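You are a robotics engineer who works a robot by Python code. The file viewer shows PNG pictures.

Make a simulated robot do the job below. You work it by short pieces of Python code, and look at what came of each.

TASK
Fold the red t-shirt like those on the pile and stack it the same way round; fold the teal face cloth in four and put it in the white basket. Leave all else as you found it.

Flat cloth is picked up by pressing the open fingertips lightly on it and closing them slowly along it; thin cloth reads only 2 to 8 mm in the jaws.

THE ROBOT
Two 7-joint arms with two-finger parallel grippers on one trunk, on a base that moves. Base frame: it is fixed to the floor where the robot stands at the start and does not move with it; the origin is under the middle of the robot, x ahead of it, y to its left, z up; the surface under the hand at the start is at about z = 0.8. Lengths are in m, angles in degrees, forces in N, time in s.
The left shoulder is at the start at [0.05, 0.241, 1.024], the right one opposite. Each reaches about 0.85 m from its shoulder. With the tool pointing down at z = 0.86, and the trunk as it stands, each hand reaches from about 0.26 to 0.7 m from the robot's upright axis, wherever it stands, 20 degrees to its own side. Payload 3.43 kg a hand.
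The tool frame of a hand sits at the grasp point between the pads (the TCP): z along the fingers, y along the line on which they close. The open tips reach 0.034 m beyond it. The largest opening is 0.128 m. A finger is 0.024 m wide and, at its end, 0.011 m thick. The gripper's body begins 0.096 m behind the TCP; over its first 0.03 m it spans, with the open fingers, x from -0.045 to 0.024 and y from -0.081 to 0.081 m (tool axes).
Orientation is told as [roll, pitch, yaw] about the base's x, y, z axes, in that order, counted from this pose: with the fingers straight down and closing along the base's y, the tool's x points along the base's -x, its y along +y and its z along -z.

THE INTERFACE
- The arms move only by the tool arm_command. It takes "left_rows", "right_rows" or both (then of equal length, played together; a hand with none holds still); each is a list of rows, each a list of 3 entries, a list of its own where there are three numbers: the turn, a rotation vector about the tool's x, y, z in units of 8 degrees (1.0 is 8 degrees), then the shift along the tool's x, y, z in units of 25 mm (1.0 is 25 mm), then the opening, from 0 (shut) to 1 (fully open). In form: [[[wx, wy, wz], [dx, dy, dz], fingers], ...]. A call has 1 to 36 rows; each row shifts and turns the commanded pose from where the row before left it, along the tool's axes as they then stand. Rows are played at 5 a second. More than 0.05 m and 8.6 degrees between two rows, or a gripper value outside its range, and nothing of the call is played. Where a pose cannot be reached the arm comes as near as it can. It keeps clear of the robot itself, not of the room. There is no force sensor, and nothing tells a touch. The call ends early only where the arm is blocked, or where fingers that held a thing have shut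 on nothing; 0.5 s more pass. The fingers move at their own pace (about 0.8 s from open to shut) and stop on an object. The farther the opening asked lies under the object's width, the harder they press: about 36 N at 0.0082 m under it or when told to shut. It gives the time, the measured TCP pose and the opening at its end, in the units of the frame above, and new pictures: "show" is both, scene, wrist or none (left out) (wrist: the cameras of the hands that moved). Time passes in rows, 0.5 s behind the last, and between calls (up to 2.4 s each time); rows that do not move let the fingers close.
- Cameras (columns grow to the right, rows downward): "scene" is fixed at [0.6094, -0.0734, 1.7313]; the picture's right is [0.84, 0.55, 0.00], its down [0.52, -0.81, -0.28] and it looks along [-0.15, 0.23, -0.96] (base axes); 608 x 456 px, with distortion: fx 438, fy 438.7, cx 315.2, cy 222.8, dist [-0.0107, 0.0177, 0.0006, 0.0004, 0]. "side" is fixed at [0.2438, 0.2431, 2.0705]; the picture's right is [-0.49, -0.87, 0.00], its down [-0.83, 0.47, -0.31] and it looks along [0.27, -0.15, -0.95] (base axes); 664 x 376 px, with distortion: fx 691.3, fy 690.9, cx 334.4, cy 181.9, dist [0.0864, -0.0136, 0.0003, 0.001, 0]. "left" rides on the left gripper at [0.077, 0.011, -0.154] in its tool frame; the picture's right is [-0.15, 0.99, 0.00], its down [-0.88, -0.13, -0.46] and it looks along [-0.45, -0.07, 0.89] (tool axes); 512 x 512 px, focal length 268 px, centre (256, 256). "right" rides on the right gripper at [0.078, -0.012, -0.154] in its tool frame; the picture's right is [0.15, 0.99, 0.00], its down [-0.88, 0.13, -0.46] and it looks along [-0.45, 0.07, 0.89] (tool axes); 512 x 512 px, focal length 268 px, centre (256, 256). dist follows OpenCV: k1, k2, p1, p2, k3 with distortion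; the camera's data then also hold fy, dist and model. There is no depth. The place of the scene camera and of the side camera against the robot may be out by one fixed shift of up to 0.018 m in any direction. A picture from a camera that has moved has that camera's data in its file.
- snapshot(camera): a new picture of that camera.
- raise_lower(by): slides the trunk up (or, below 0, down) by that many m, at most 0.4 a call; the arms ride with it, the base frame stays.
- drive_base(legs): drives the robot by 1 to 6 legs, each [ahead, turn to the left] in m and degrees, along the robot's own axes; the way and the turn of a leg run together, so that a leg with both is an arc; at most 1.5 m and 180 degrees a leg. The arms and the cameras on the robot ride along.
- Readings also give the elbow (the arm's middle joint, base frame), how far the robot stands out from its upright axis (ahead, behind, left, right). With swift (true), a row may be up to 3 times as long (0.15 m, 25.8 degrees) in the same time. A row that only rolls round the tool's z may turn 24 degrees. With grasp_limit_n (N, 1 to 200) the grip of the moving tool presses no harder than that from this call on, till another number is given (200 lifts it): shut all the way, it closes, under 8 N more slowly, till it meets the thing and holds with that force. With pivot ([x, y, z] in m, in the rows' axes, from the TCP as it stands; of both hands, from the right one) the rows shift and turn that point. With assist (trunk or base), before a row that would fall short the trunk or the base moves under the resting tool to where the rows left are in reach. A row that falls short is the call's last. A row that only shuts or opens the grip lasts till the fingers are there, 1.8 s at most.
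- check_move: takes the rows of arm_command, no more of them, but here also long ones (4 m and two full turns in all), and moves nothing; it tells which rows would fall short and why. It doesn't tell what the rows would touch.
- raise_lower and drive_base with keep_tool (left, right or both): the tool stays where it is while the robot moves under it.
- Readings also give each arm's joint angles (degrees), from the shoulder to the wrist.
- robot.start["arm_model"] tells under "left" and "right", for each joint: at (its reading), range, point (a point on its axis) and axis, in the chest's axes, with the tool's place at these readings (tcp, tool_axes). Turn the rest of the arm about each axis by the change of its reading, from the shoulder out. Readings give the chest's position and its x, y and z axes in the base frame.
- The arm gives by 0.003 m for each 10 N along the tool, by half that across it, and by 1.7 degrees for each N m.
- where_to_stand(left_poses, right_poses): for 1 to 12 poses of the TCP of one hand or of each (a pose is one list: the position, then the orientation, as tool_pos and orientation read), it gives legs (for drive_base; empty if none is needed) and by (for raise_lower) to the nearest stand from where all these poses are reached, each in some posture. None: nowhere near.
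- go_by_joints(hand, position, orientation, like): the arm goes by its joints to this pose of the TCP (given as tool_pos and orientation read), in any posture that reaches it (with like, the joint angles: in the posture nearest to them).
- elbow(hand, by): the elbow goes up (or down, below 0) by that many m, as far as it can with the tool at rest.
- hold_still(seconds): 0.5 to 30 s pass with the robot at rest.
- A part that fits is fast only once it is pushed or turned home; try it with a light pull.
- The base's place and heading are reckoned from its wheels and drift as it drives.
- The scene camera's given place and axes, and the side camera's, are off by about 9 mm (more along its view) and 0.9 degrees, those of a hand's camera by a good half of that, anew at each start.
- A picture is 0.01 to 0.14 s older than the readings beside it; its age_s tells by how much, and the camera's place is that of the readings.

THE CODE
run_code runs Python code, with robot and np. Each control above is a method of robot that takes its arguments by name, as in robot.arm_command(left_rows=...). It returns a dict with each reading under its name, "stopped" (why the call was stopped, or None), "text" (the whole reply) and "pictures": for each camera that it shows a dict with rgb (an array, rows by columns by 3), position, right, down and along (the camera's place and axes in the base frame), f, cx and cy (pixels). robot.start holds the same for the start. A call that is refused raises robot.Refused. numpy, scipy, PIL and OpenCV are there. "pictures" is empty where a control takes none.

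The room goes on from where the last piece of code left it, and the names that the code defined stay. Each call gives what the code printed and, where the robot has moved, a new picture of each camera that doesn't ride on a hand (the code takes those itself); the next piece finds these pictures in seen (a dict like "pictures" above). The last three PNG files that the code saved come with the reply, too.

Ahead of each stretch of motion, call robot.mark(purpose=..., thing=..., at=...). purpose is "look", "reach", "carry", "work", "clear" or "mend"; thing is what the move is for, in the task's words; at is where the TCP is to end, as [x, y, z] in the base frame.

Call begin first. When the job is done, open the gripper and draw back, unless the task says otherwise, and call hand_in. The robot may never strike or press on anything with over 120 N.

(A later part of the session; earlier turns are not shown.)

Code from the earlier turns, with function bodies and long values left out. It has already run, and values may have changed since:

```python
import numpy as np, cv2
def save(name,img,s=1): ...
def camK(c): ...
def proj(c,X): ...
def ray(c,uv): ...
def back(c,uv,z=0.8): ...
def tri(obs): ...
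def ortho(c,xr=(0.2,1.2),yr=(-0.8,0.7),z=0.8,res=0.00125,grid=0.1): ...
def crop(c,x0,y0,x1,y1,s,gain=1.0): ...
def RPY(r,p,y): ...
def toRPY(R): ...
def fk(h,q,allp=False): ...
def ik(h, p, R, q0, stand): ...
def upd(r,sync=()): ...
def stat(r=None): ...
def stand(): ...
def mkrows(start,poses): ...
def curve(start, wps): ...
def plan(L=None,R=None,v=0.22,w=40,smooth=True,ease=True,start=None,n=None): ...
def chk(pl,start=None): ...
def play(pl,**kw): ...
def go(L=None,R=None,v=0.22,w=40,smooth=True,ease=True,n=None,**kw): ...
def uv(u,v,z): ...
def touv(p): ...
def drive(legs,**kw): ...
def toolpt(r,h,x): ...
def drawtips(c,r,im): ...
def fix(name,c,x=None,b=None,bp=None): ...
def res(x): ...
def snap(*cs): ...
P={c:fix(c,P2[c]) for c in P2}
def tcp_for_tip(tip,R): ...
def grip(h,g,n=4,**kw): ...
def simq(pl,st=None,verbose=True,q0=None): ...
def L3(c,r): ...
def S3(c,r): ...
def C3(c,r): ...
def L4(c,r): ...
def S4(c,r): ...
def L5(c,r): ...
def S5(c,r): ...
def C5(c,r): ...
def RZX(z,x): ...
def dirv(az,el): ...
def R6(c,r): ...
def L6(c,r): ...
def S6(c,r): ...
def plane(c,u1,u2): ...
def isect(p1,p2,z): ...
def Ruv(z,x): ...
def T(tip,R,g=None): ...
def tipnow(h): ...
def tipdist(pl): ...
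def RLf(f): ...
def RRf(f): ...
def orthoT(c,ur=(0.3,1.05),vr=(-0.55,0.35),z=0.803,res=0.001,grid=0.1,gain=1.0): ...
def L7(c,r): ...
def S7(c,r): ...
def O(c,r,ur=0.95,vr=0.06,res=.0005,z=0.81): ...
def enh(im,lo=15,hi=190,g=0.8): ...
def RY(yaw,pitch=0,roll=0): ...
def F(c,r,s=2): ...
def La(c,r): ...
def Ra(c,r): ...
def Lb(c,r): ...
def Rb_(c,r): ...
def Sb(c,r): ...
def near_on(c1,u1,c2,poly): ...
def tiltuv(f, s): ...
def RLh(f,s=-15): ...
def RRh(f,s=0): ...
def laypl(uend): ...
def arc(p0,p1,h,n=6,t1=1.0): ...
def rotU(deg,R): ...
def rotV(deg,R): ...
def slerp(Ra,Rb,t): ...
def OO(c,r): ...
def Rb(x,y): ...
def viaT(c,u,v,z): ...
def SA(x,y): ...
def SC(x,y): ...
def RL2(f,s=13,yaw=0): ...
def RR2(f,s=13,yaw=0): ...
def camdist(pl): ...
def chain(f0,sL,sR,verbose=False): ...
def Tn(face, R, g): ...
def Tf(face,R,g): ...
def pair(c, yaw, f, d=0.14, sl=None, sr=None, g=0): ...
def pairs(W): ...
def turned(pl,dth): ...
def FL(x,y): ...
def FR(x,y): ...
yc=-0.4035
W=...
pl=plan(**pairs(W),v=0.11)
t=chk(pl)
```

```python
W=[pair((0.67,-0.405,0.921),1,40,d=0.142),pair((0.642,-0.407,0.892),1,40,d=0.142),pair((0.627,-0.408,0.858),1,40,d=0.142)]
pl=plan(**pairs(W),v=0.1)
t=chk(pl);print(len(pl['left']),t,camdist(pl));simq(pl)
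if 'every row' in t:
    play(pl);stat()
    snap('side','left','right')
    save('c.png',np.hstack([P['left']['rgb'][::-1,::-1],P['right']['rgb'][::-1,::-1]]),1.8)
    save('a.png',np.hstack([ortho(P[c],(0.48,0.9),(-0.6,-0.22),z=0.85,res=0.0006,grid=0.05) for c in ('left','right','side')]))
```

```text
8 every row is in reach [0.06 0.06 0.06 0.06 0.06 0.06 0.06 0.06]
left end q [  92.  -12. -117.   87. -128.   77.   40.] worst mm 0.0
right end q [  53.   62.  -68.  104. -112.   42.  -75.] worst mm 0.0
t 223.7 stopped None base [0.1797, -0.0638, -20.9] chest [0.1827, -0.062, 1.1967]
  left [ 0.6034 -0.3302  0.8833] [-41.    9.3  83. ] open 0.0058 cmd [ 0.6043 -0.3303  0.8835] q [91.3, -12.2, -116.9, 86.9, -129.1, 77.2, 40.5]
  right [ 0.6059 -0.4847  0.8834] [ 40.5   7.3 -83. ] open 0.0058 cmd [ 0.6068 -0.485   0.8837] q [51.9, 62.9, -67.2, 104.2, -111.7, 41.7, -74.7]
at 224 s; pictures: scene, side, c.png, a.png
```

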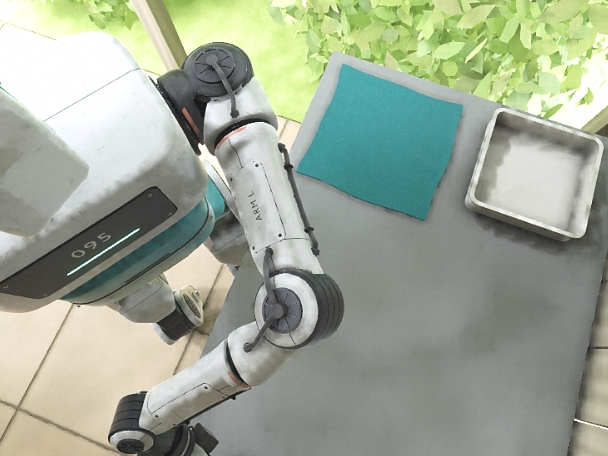

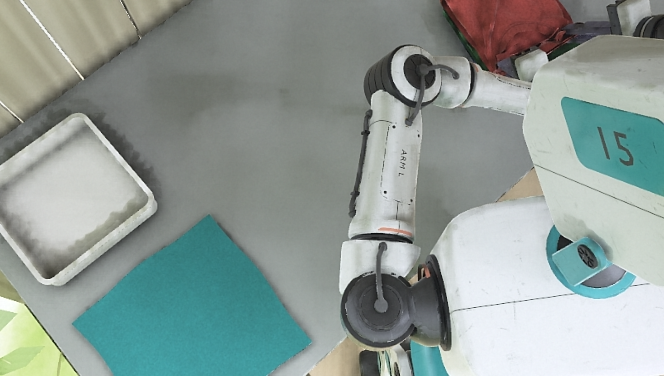

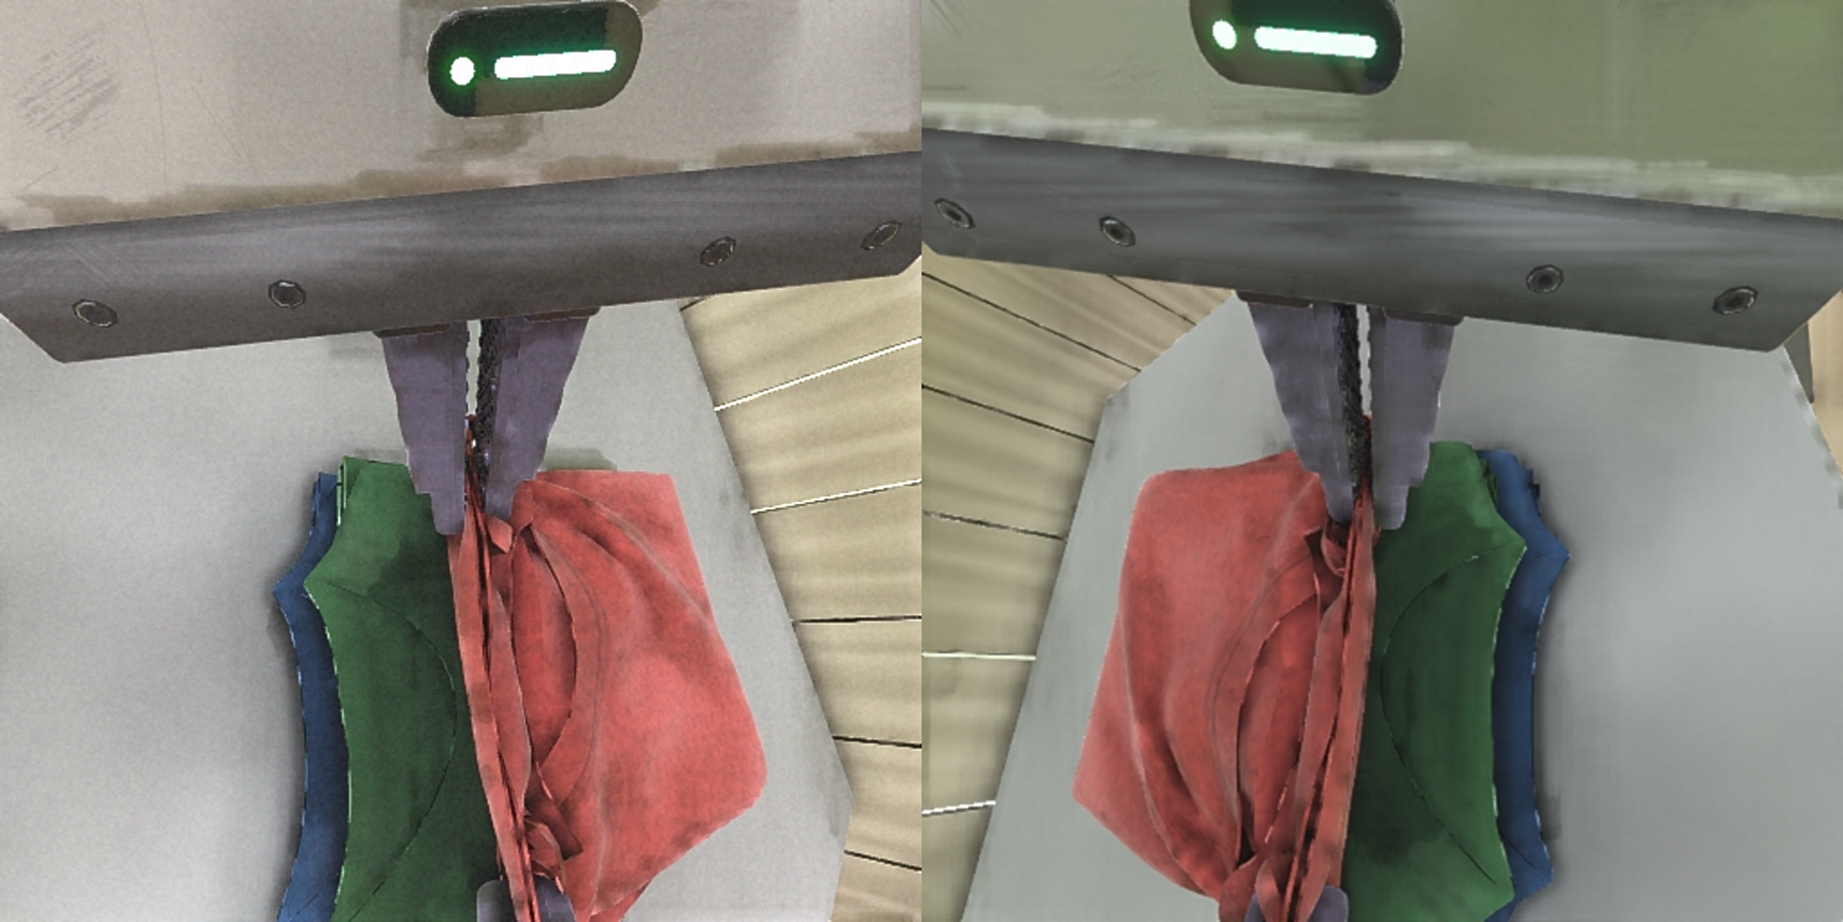

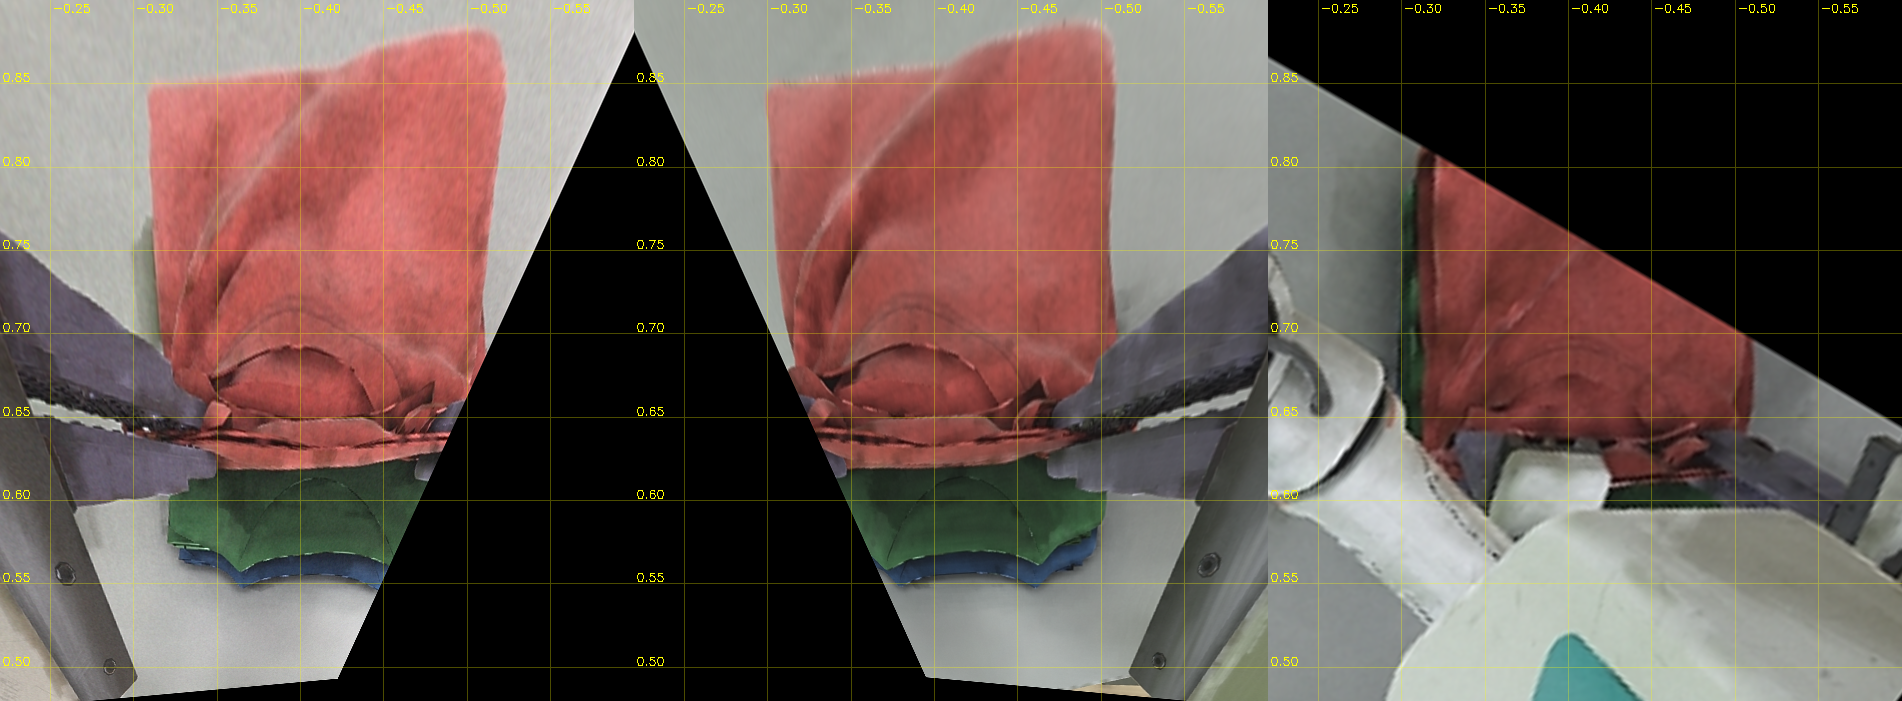

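```python
def OL(x,y,z=0.85): return tuple(np.array(proj(P['left'],np.array([0.9-y*0.0006,-0.22-x*0.0006,z]))).reshape(-1))
def OR(x,y,z=0.85): return tuple(np.array(proj(P['right'],np.array([0.9-y*0.0006,-0.22-(x-634)*0.0006,z]))).reshape(-1))
for k,(a,b) in {'far left':((150,88),(769,88)),'far right':((495,35),(1106,30)),'ridge at far edge':((338,67),(948,65)),'neck bottom':((293,347),(908,344)),'ridge mid':((240,180),(858,180))}.items():
    X,e=tri([(P['left'],OL(*a)),(P['right'],OR(*b))]);print(k,np.round(X,4),np.round(e,4))
save('a.png',np.hstack([enh(P['left']['rgb'][::-1,::-1][220:512,230:450].copy()),enh(P['right']['rgb'][::-1,::-1][220:512,70:290].copy())]),4)
save('b.png',crop(P['side'],420,0,620,110,8,1.6))
```

```text
far left [ 0.8034 -0.3178  0.868 ] [0.0002 0.0002]
far right [ 0.807  -0.4905  0.8777] [0.0002 0.0002]
ridge at far edge [ 0.7917 -0.4138  0.8772] [0. 0.]
neck bottom [ 0.6621 -0.3926  0.8722] [0.0003 0.0003]
ridge mid [ 0.7526 -0.3653  0.8692] [0.0001 0.0001]
at 224 s; pictures: a.png, b.png
```

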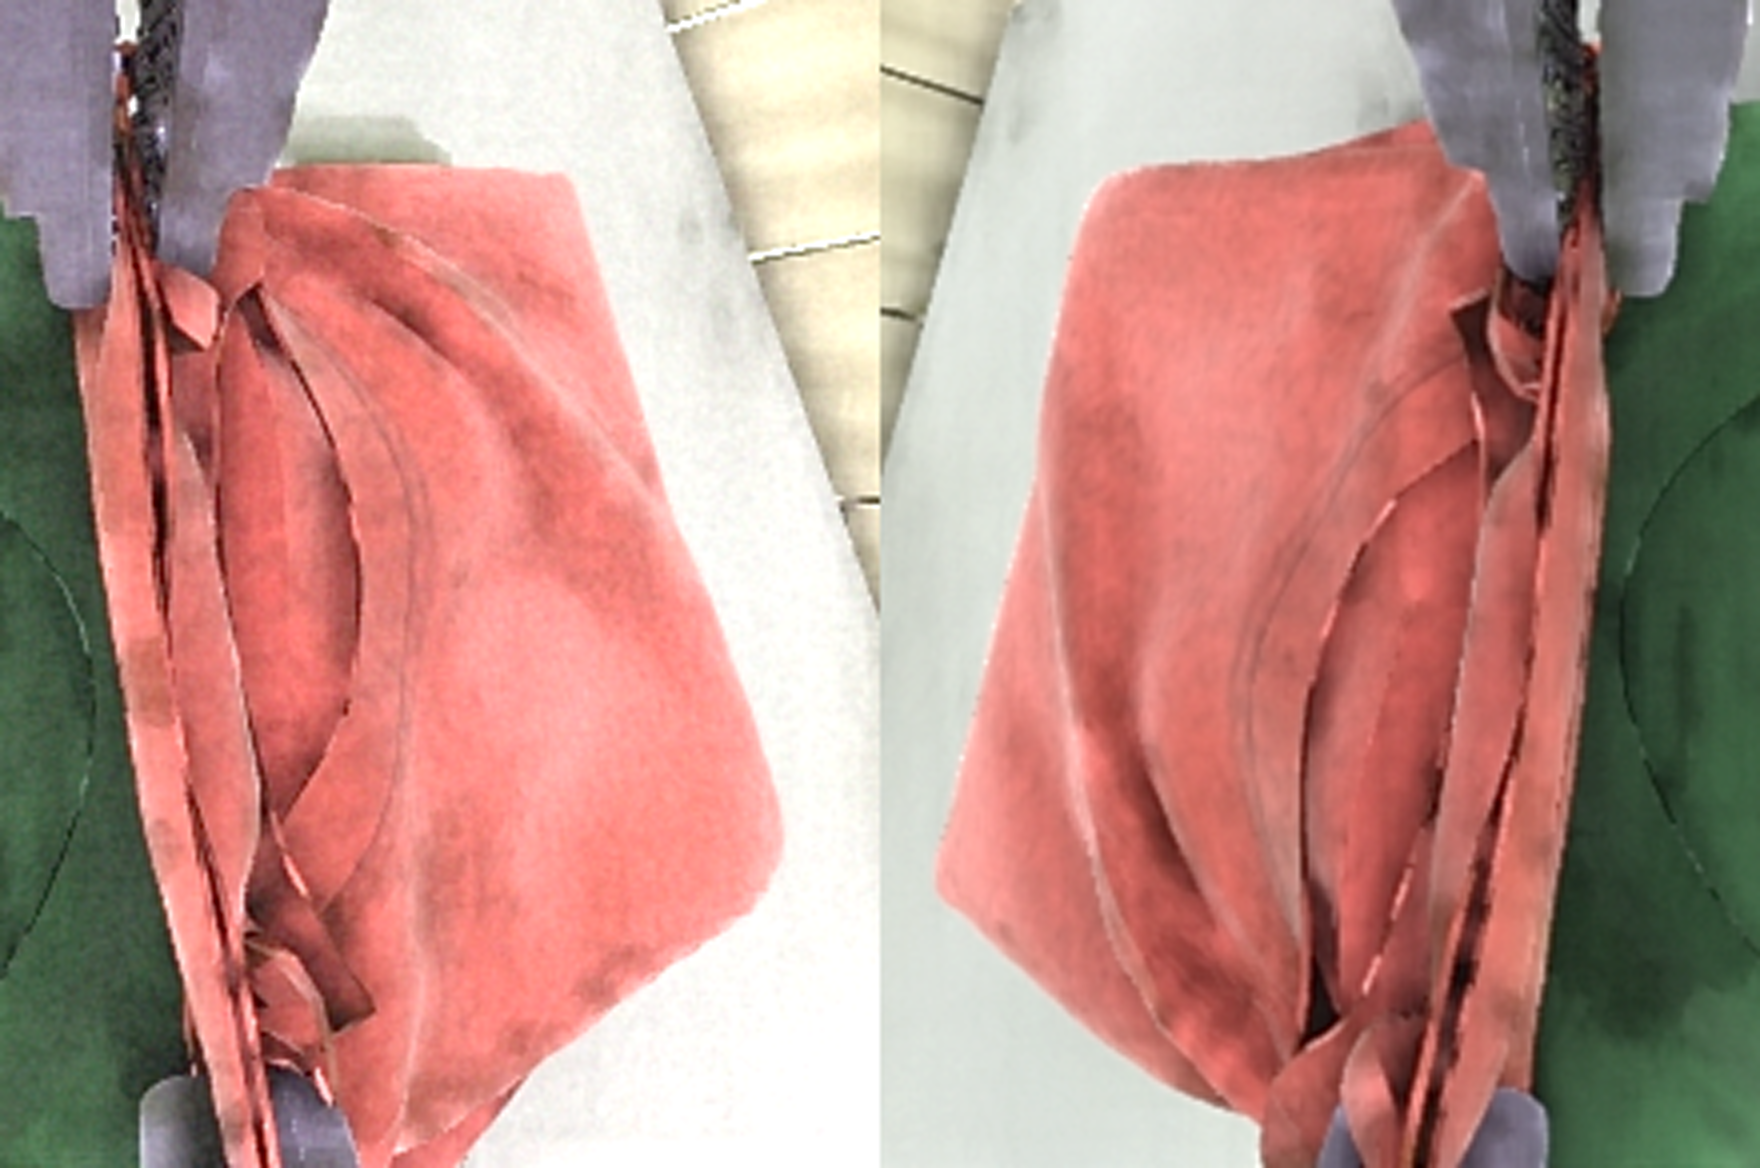

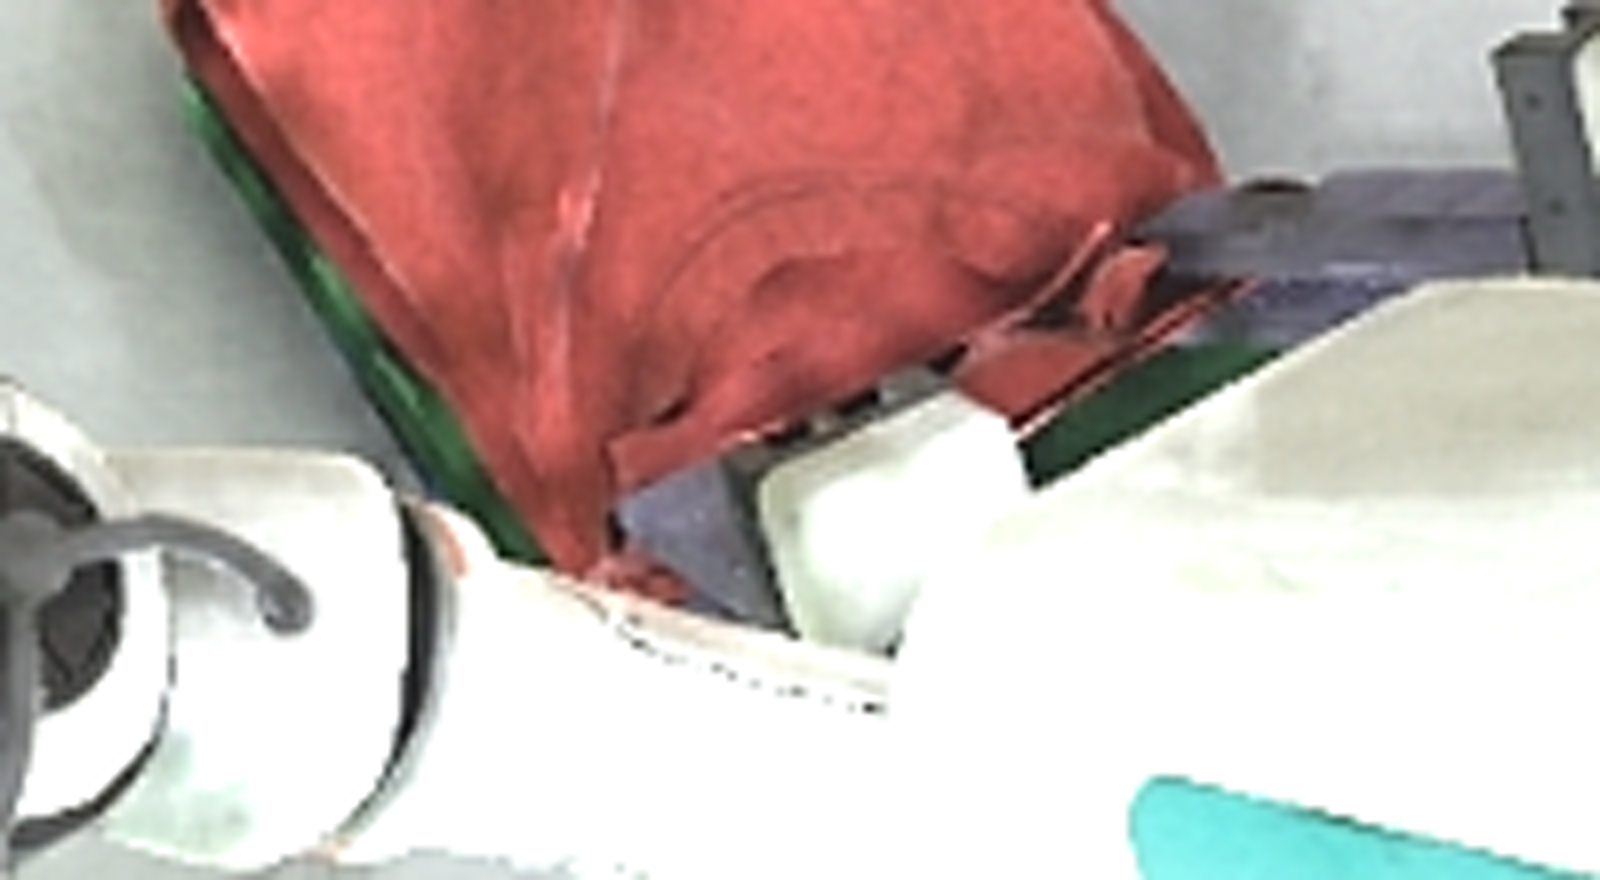

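```python
robot.mark(purpose='clear',thing='red t-shirt on the pile',at=[0.57,-0.41,0.93])
W=[pair((0.620,-0.409,0.852),1,42,d=0.143)]
go(**pairs(W),v=0.05)
W=[pair((0.622,-0.409,0.856),1,42,d=0.143,g=0.12),pair((0.620,-0.409,0.861),1,42,d=0.143,g=0.2),pair((0.603,-0.409,0.868),1,40,d=0.143,g=0.2),pair((0.575,-0.409,0.882),1,34,d=0.143,g=0.2),pair((0.575,-0.409,0.91),1,27,d=0.143,g=0.1)]
pl=plan(**pairs(W),v=[0.012,0.015,0.06,0.08,0.1],smooth=False)
t=chk(pl);print(len(pl['left']),t,camdist(pl));simq(pl)
if 'every row' in t:
    play(pl);stat()
    snap('side','left','right')
    save('c.png',np.hstack([P['left']['rgb'][::-1,::-1],P['right']['rgb'][::-1,::-1]]),1.8)
    save('a.png',np.hstack([ortho(P[c],(0.48,0.9),(-0.6,-0.22),z=0.86,res=0.0006,grid=0.05) for c in ('left','right','side')]))
```

```text
10 every row is in reach [0.061 0.061 0.061 0.061 0.061 0.061 0.061 0.061 0.061 0.061]
left end q [  95.   -7. -104.   92. -115.   79.   34.] worst mm 0.0
right end q [  62.   65.  -65.  109. -100.   65.  -74.] worst mm 0.0
t 227.4 stopped None base [0.1797, -0.0638, -20.9] chest [0.1828, -0.0621, 1.1967]
  left [ 0.5573 -0.331   0.9401] [-27.7  10.8  85.4] open 0.0131 cmd [ 0.5585 -0.3307  0.9396] q [95.3, -7.9, -103.9, 92.1, -115.0, 79.8, 34.2]
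  right [ 0.5608 -0.486   0.9402] [ 27.5   8.4 -84.5] open 0.0125 cmd [ 0.5611 -0.4864  0.9399] q [60.9, 65.9, -63.8, 109.3, -100.2, 64.4, -74.0]
at 227 s; pictures: scene, side, c.png, a.png
```

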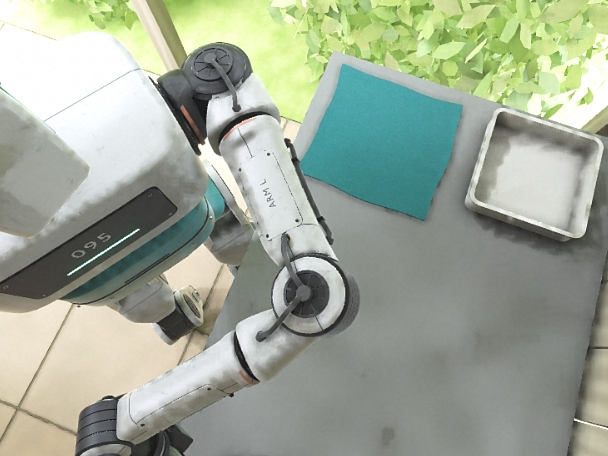

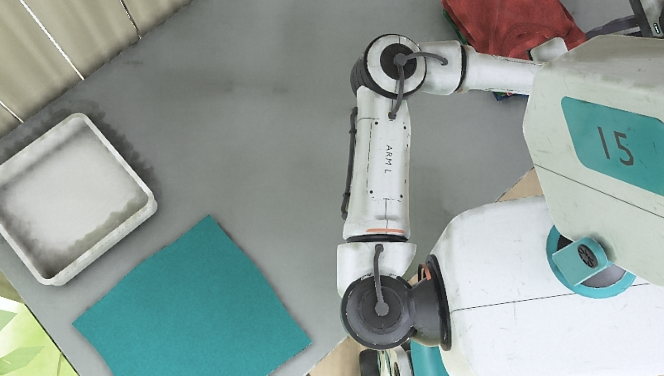

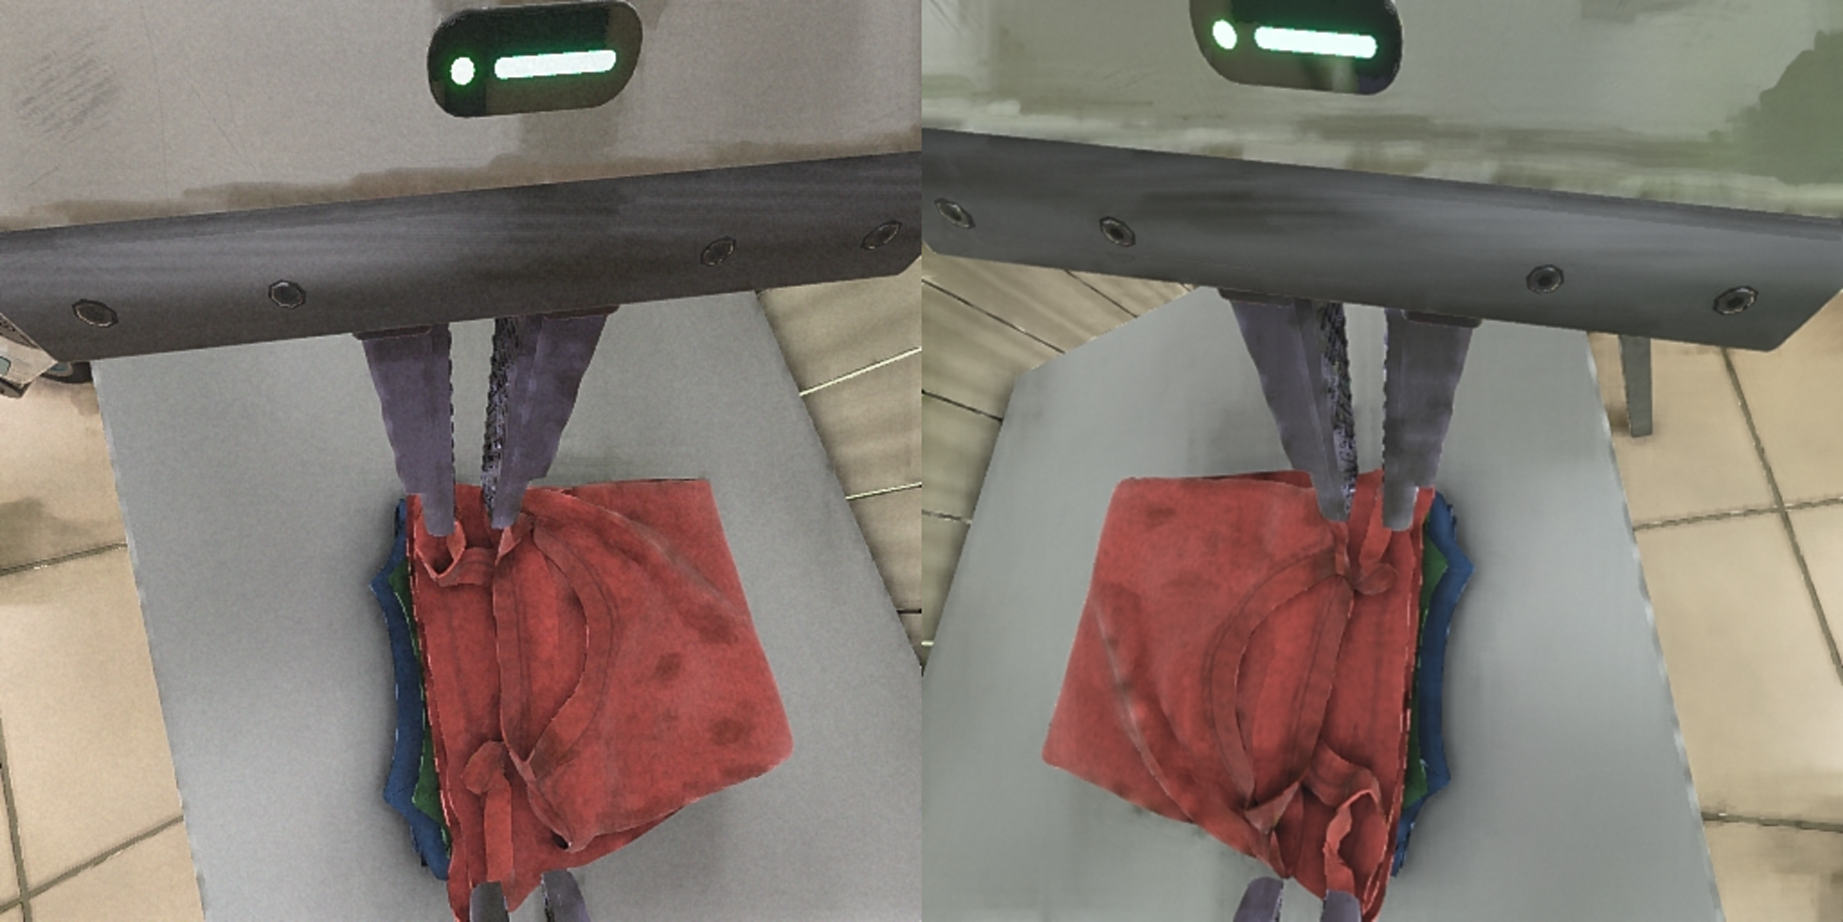

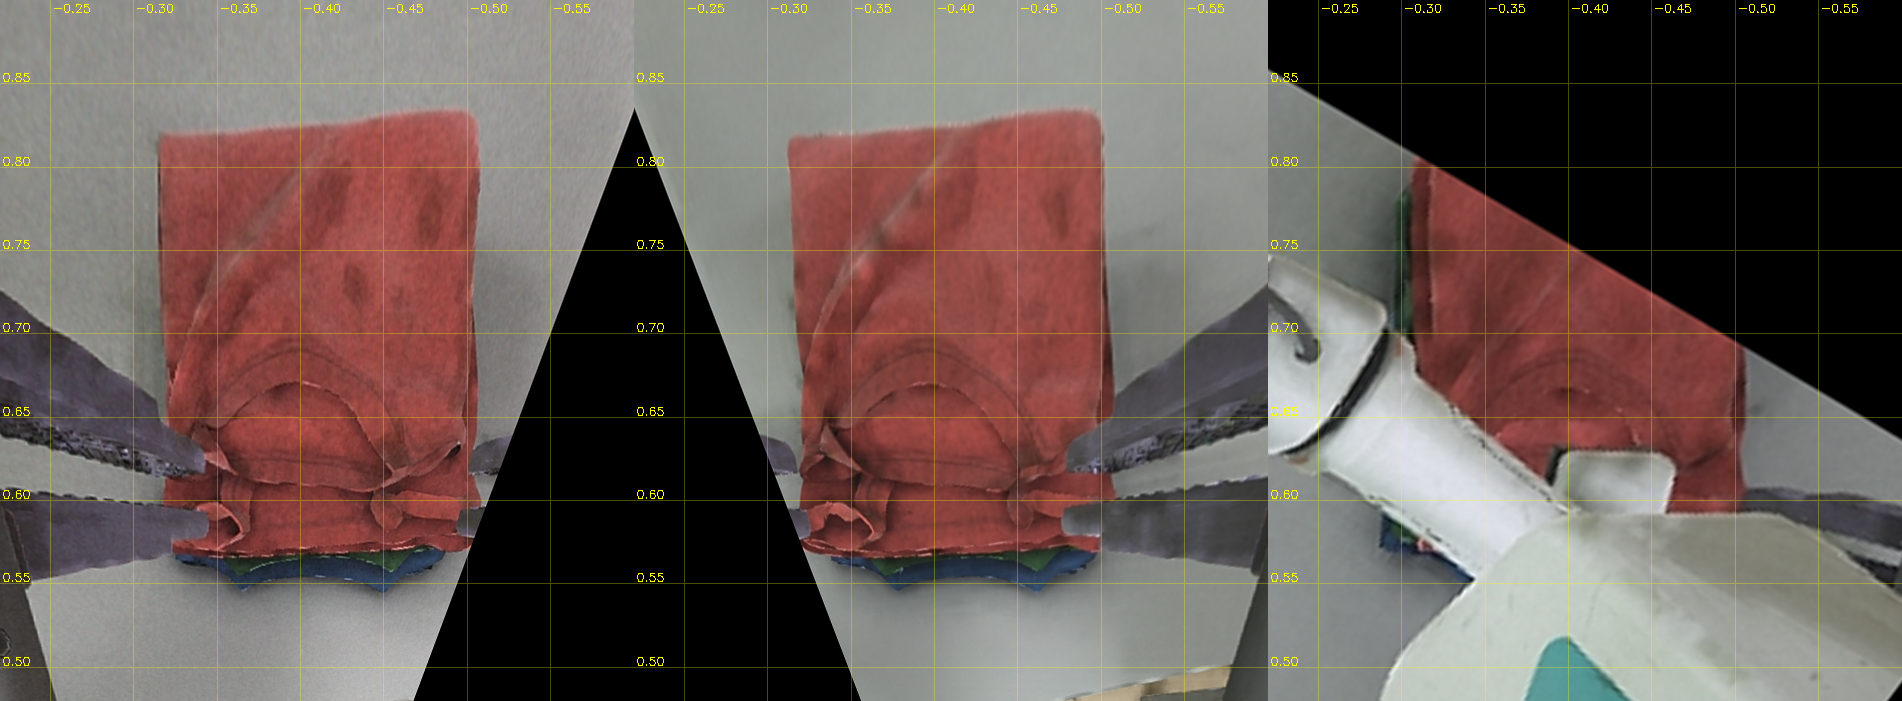

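```python
def stretch(im,lo=0.5,hi=99.7):
    g=im.astype(float);a,b=np.percentile(g[...,0],[lo,hi]);return np.clip((g-a*0.6)/(b-a*0.6)*255,0,255).astype(np.uint8)
A=np.rot90(P['left']['rgb'][::-1,::-1][255:512,195:370],1).copy()
B=np.rot90(P['right']['rgb'][::-1,::-1][255:512,145:320],-1).copy()
save('a.png',stretch(A),7);save('b.png',stretch(B),7)
save('c.png',np.vstack([stretch(ortho(P[c],(0.54,0.70),(-0.53,-0.29),z=0.858,res=0.0002,grid=0.02)) for c in ('left','right')]))
```

```text
at 227 s; pictures: a.png, b.png, c.png
```

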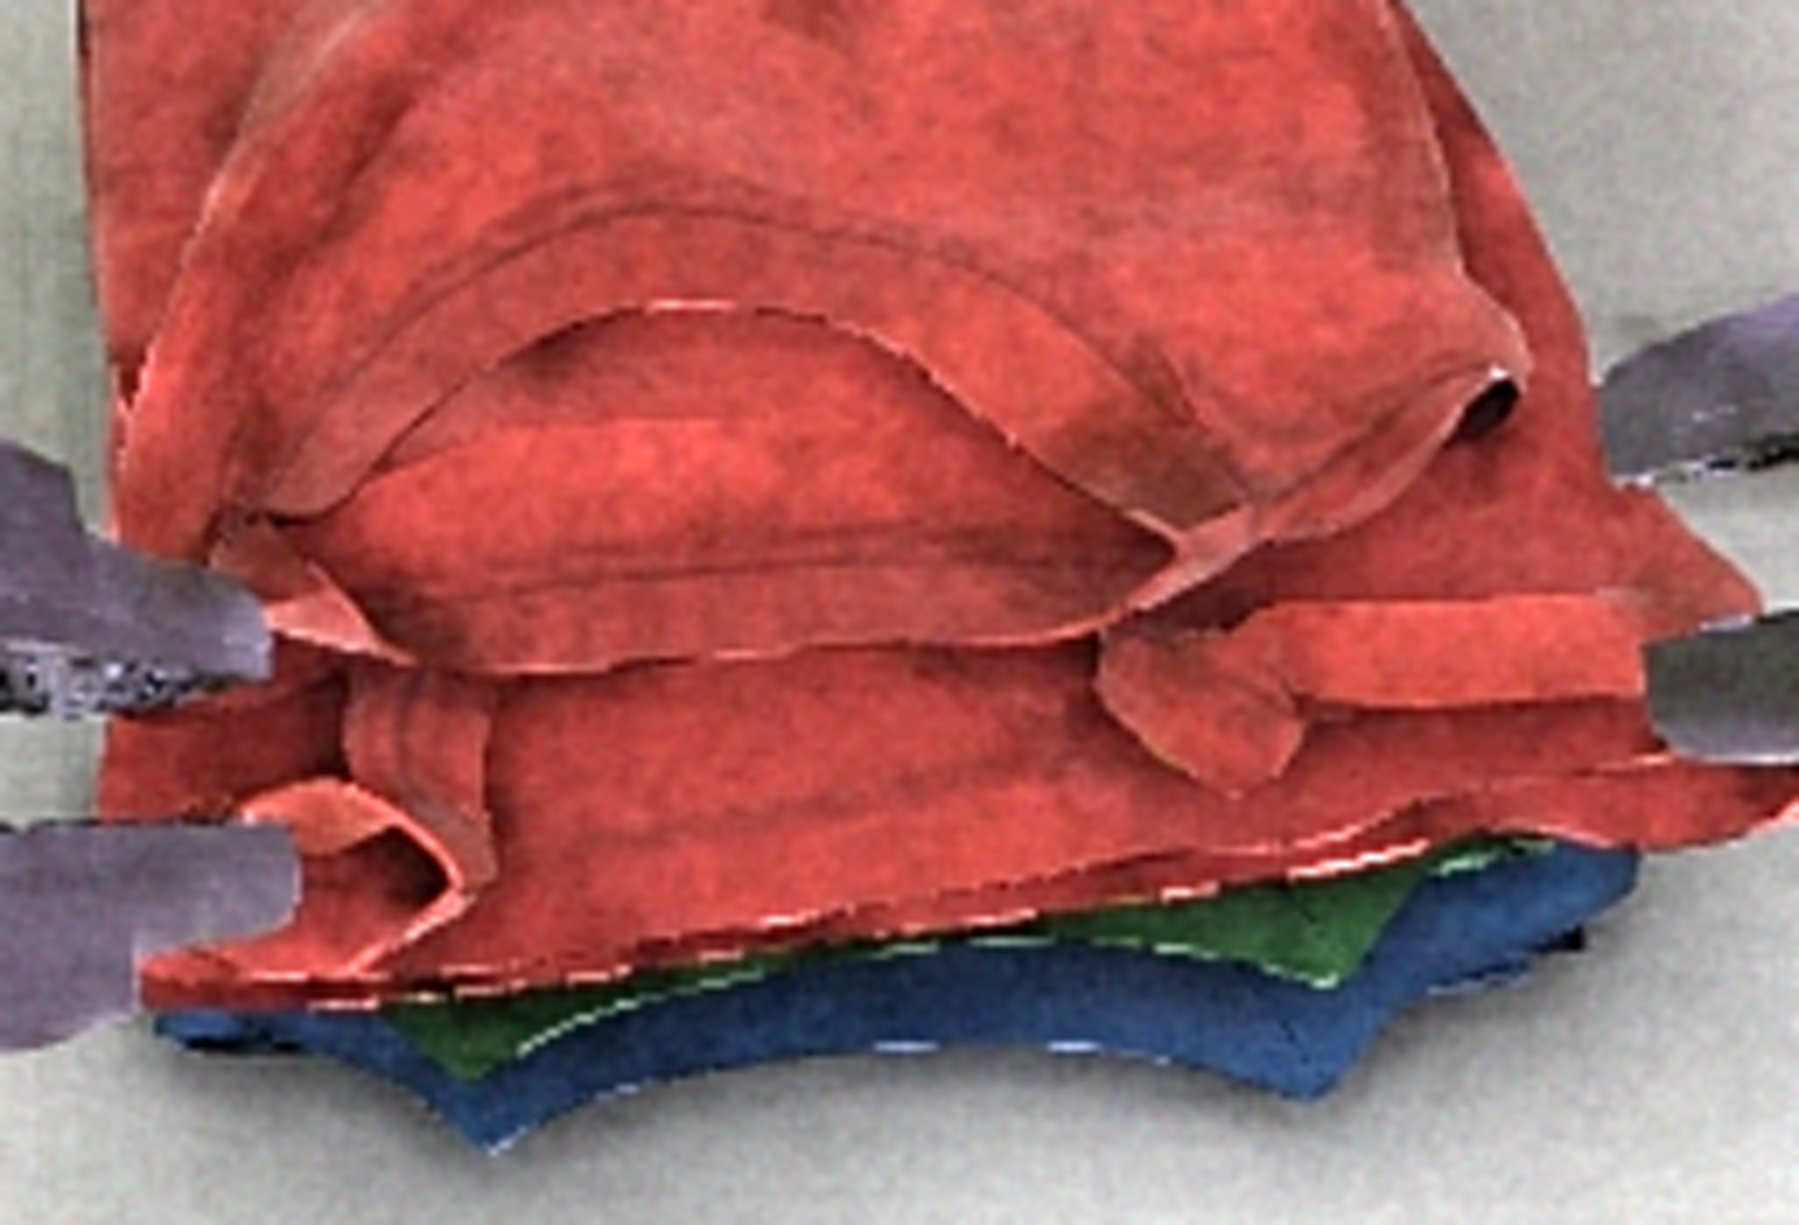

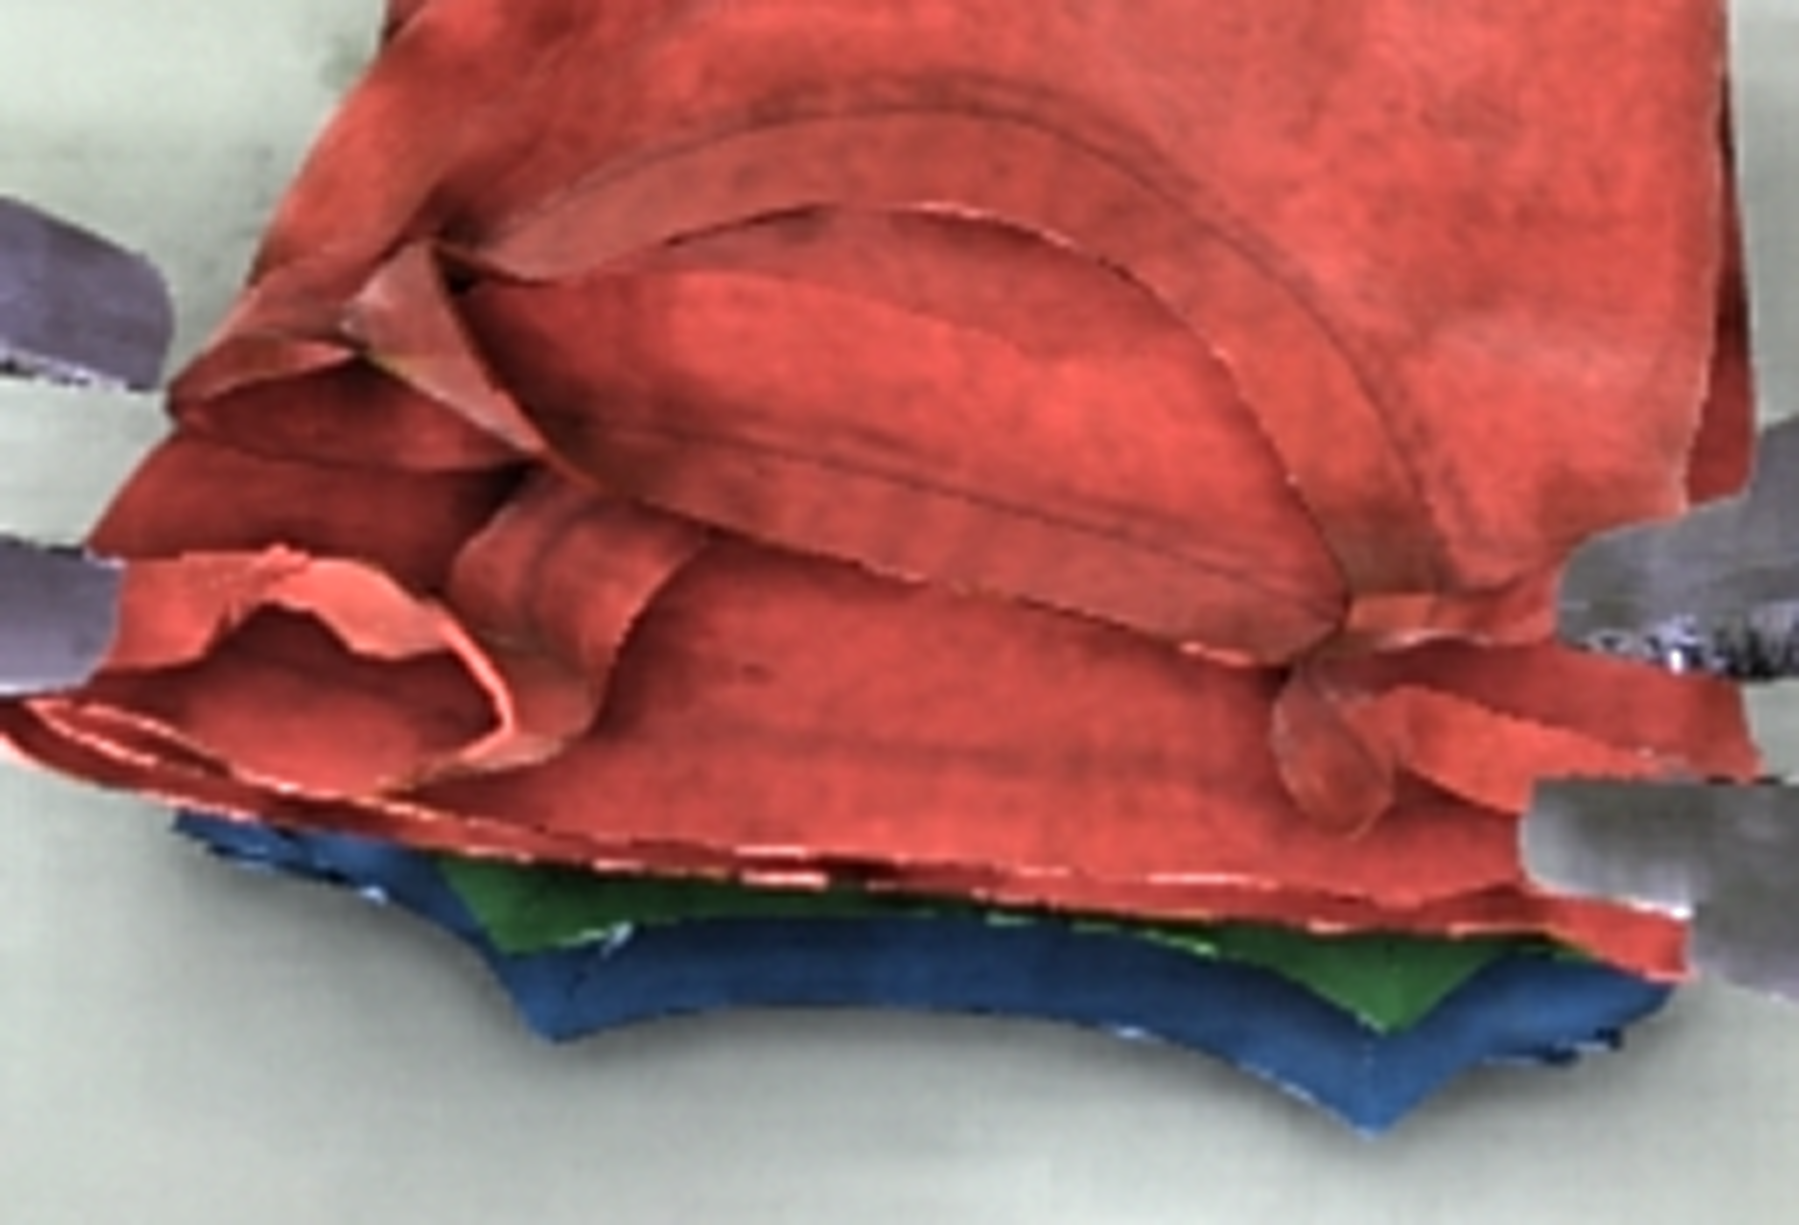

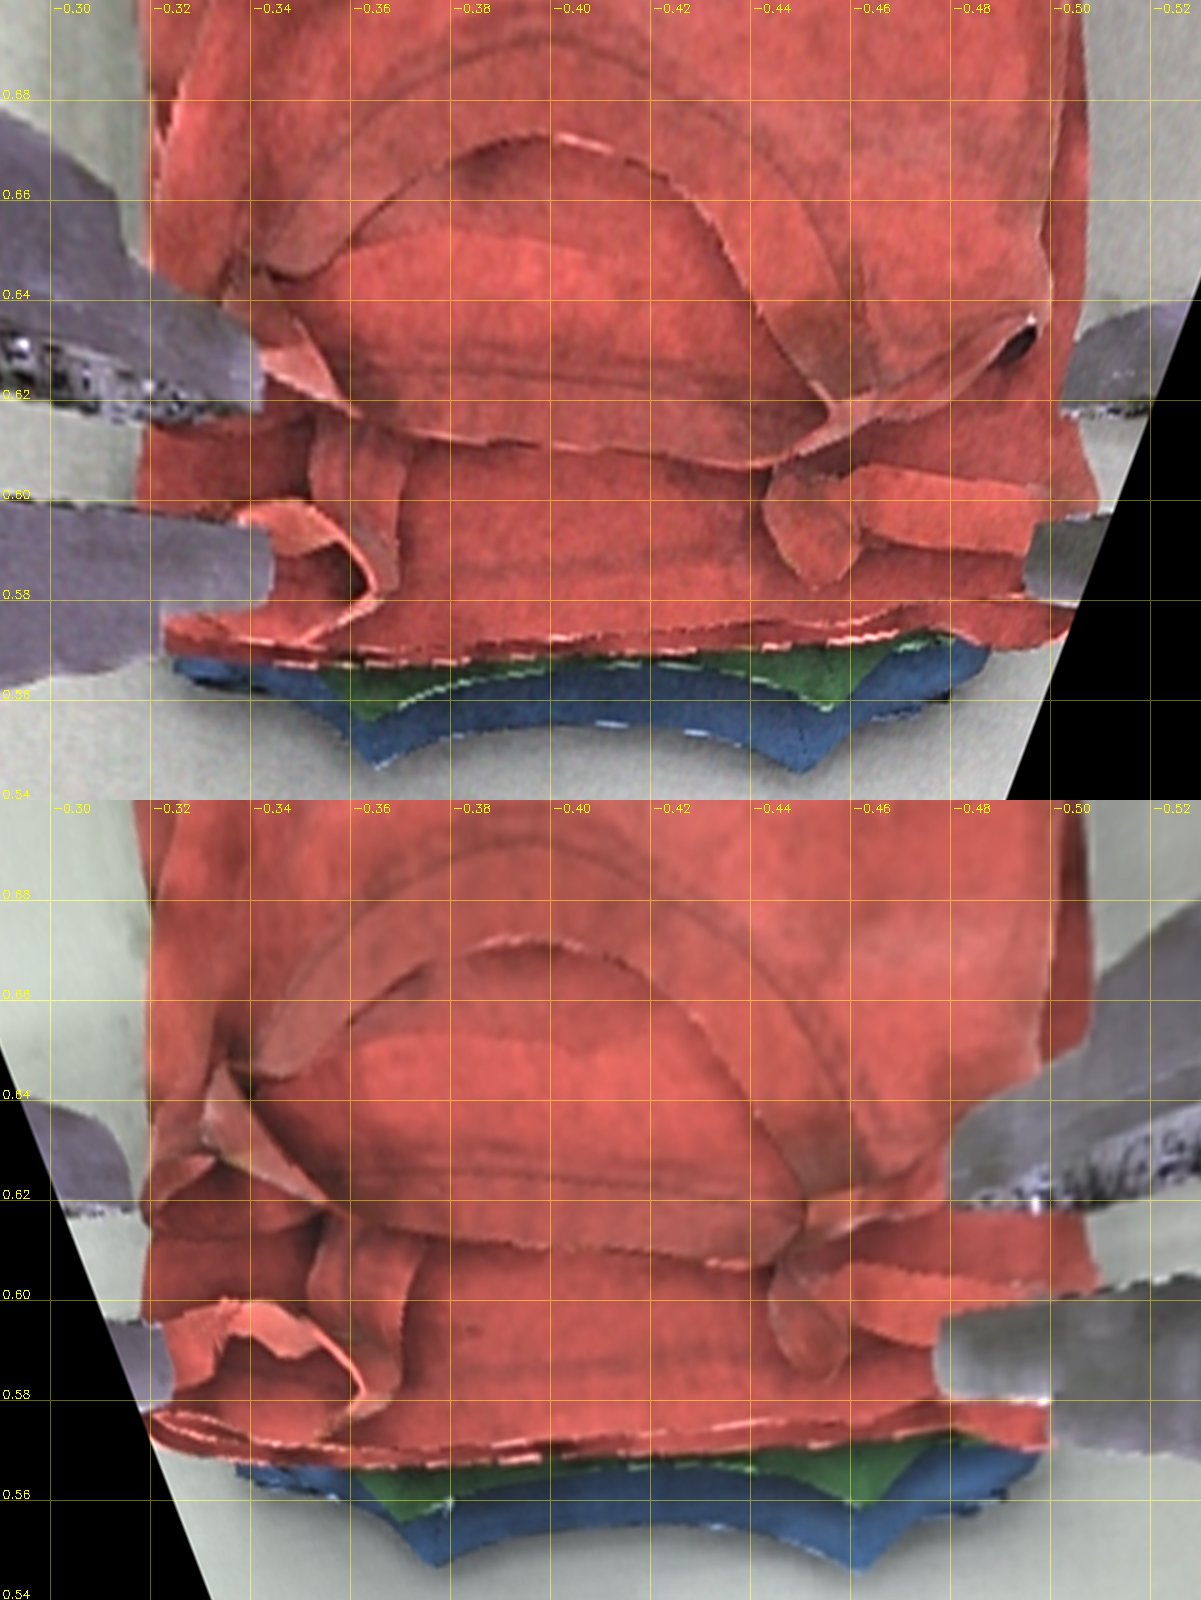

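```python
def OL(x,y,z=0.858): return tuple(np.array(proj(P['left'],np.array([0.7-y*0.0002,-0.29-x*0.0002,z]))).reshape(-1))
def OR(x,y,z=0.858): return tuple(np.array(proj(P['right'],np.array([0.7-(y-800)*0.0002,-0.29-x*0.0002,z]))).reshape(-1))
for k,(a,b) in {'L collar tip':((262,270),(228,1062)),'L collar base':((222,305),(205,1118)),'L neck kink':((360,415),(330,1203)),'R collar tip':((835,410),(803,1205)),'R collar seam':((878,392),(862,1192)),'neck bottom':((545,137),(520,937)),
 'back neck hl':((735,465),(725,1265)),'L flap arch':((375,585),(365,1392)),'L flap edge':((405,450),(420,1245)),'R flap tab':((870,466),(850,1263)),'R flap tip':((815,592),(828,1385)),
 'green L':((368,720),(418,1517)),'green R':((830,710),(865,1507)),'hem L':((170,635),(150,1420)),'R side notch':((1098,505),(1098,1288)),'L side':((133,490),(140,1320))}.items():
    X,e=tri([(P['left'],OL(*a)),(P['right'],OR(*b))]);print(k,np.round(X,4),np.round(e,4))
for z in (0.855,0.865,0.872):
    print(z,'R corner',np.round(back(P['left'],OL(1030,325),z),4),'L corner',np.round(back(P['right'],OR(142,1215),z),4))
print(P['left']['position'],P['right']['position'])
```

```text
L collar tip [ 0.6308 -0.3453  0.8781] [0.0005 0.0005]
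L collar base [ 0.6286 -0.3367  0.8701] [0.001 0.001]
L neck kink [ 0.6062 -0.363   0.876 ] [0.0009 0.0009]
R collar tip [ 0.6049 -0.4494  0.8783] [0.0003 0.0003]
R collar seam [ 0.6145 -0.4613  0.8685] [0. 0.]
neck bottom [ 0.6582 -0.3972  0.8737] [0.0001 0.0001]
back neck hl [ 0.6029 -0.4351  0.8646] [0. 0.]
L flap arch [ 0.5788 -0.3653  0.8649] [0.0006 0.0006]
L flap edge [ 0.6173 -0.3709  0.8472] [0.0005 0.0005]
R flap tab [ 0.599  -0.4587  0.8712] [0.0002 0.0002]
R flap tip [ 0.5867 -0.4563  0.8491] [0.0007 0.0007]
green L [ 0.5716 -0.3617  0.8181] [0.0003 0.0003]
green R [ 0.5689 -0.4661  0.8309] [0.0003 0.0003]
hem L [ 0.5691 -0.3266  0.8696] [0.0013 0.0013]
R side notch [ 0.5989 -0.5083  0.861 ] [0.0014 0.0014]
L side [ 0.5989 -0.3172  0.8581] [0.0026 0.0026]
0.855 R corner [ 0.6372 -0.4976  0.855 ] L corner [ 0.619  -0.3168  0.855 ]
0.865 R corner [ 0.6298 -0.4921  0.865 ] L corner [ 0.6124 -0.3223  0.865 ]
0.872 R corner [ 0.6247 -0.4883  0.872 ] L corner [ 0.6077 -0.3262  0.872 ]
[ 0.47169731 -0.37398401  1.07928111] [ 0.47332784 -0.43823538  1.07459755]
at 227 s; pictures: none, as the robot has not moved
```

```python
def RLb(f,s=13,yaw=1): return RL2(f,s,yaw-12.1)
def RRb(f,s=11,yaw=1): return RR2(f,s,yaw-12.1)
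robot.mark(purpose='mend',thing='red t-shirt (straighten the shoulders on the pile)',at=list(tcp_for_tip((0.595,-0.483,0.865),RRb(25))))
Lw=[Tn((0.603,-0.340,0.900),RLb(19),0.25),Tn((0.612,-0.340,0.878),RLb(15),0.25),Tn((0.612,-0.340,0.856),RLb(15),0.25)]
Rw=[Tn((0.603,-0.476,0.900),RRb(19),0.25),Tn((0.611,-0.474,0.878),RRb(15),0.25),Tn((0.611,-0.474,0.855),RRb(15),0.25)]
pl=plan(L=Lw,R=Rw,v=[0.1,0.08,0.05])
t=chk(pl);print(len(pl['left']),t,camdist(pl));simq(pl)
def collarpics():
    snap('side','left','right')
    A=np.rot90(P['left']['rgb'][::-1,::-1][225:512,195:350],1).copy()
    B=np.rot90(P['right']['rgb'][::-1,::-1][225:512,165:320],-1).copy()
    save('a.png',np.vstack([stretch(A),stretch(B)]),5)
    save('c.png',np.hstack([P['left']['rgb'][::-1,::-1],P['right']['rgb'][::-1,::-1]]),1.8)
if 'every row' in t:
    play(pl);stat();collarpics()
```

```text
8 every row is in reach [0.061 0.061 0.062 0.061 0.061 0.061 0.061 0.061]
left end q [  88.   -1. -102.   79. -108.   68.   15.] worst mm 0.0
right end q [ 66.  46. -68.  84. -99.  75. -80.] worst mm 0.0
t 229.4 stopped None base [0.1797, -0.0638, -20.9] chest [0.1828, -0.0621, 1.1967]
  left [ 0.6178 -0.3321  0.8918] [-15.4  12.5  87.6] open 0.031 cmd [ 0.6187 -0.3322  0.8921] q [87.5, -1.2, -102.3, 78.9, -108.6, 68.6, 16.0]
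  right [ 0.6175 -0.4801  0.8914] [ 15.4  10.6 -85.9] open 0.0307 cmd [ 0.6179 -0.4804  0.8914] q [65.4, 46.8, -67.8, 85.0, -99.1, 75.2, -79.8]
at 229 s; pictures: scene, side, a.png, c.png
```

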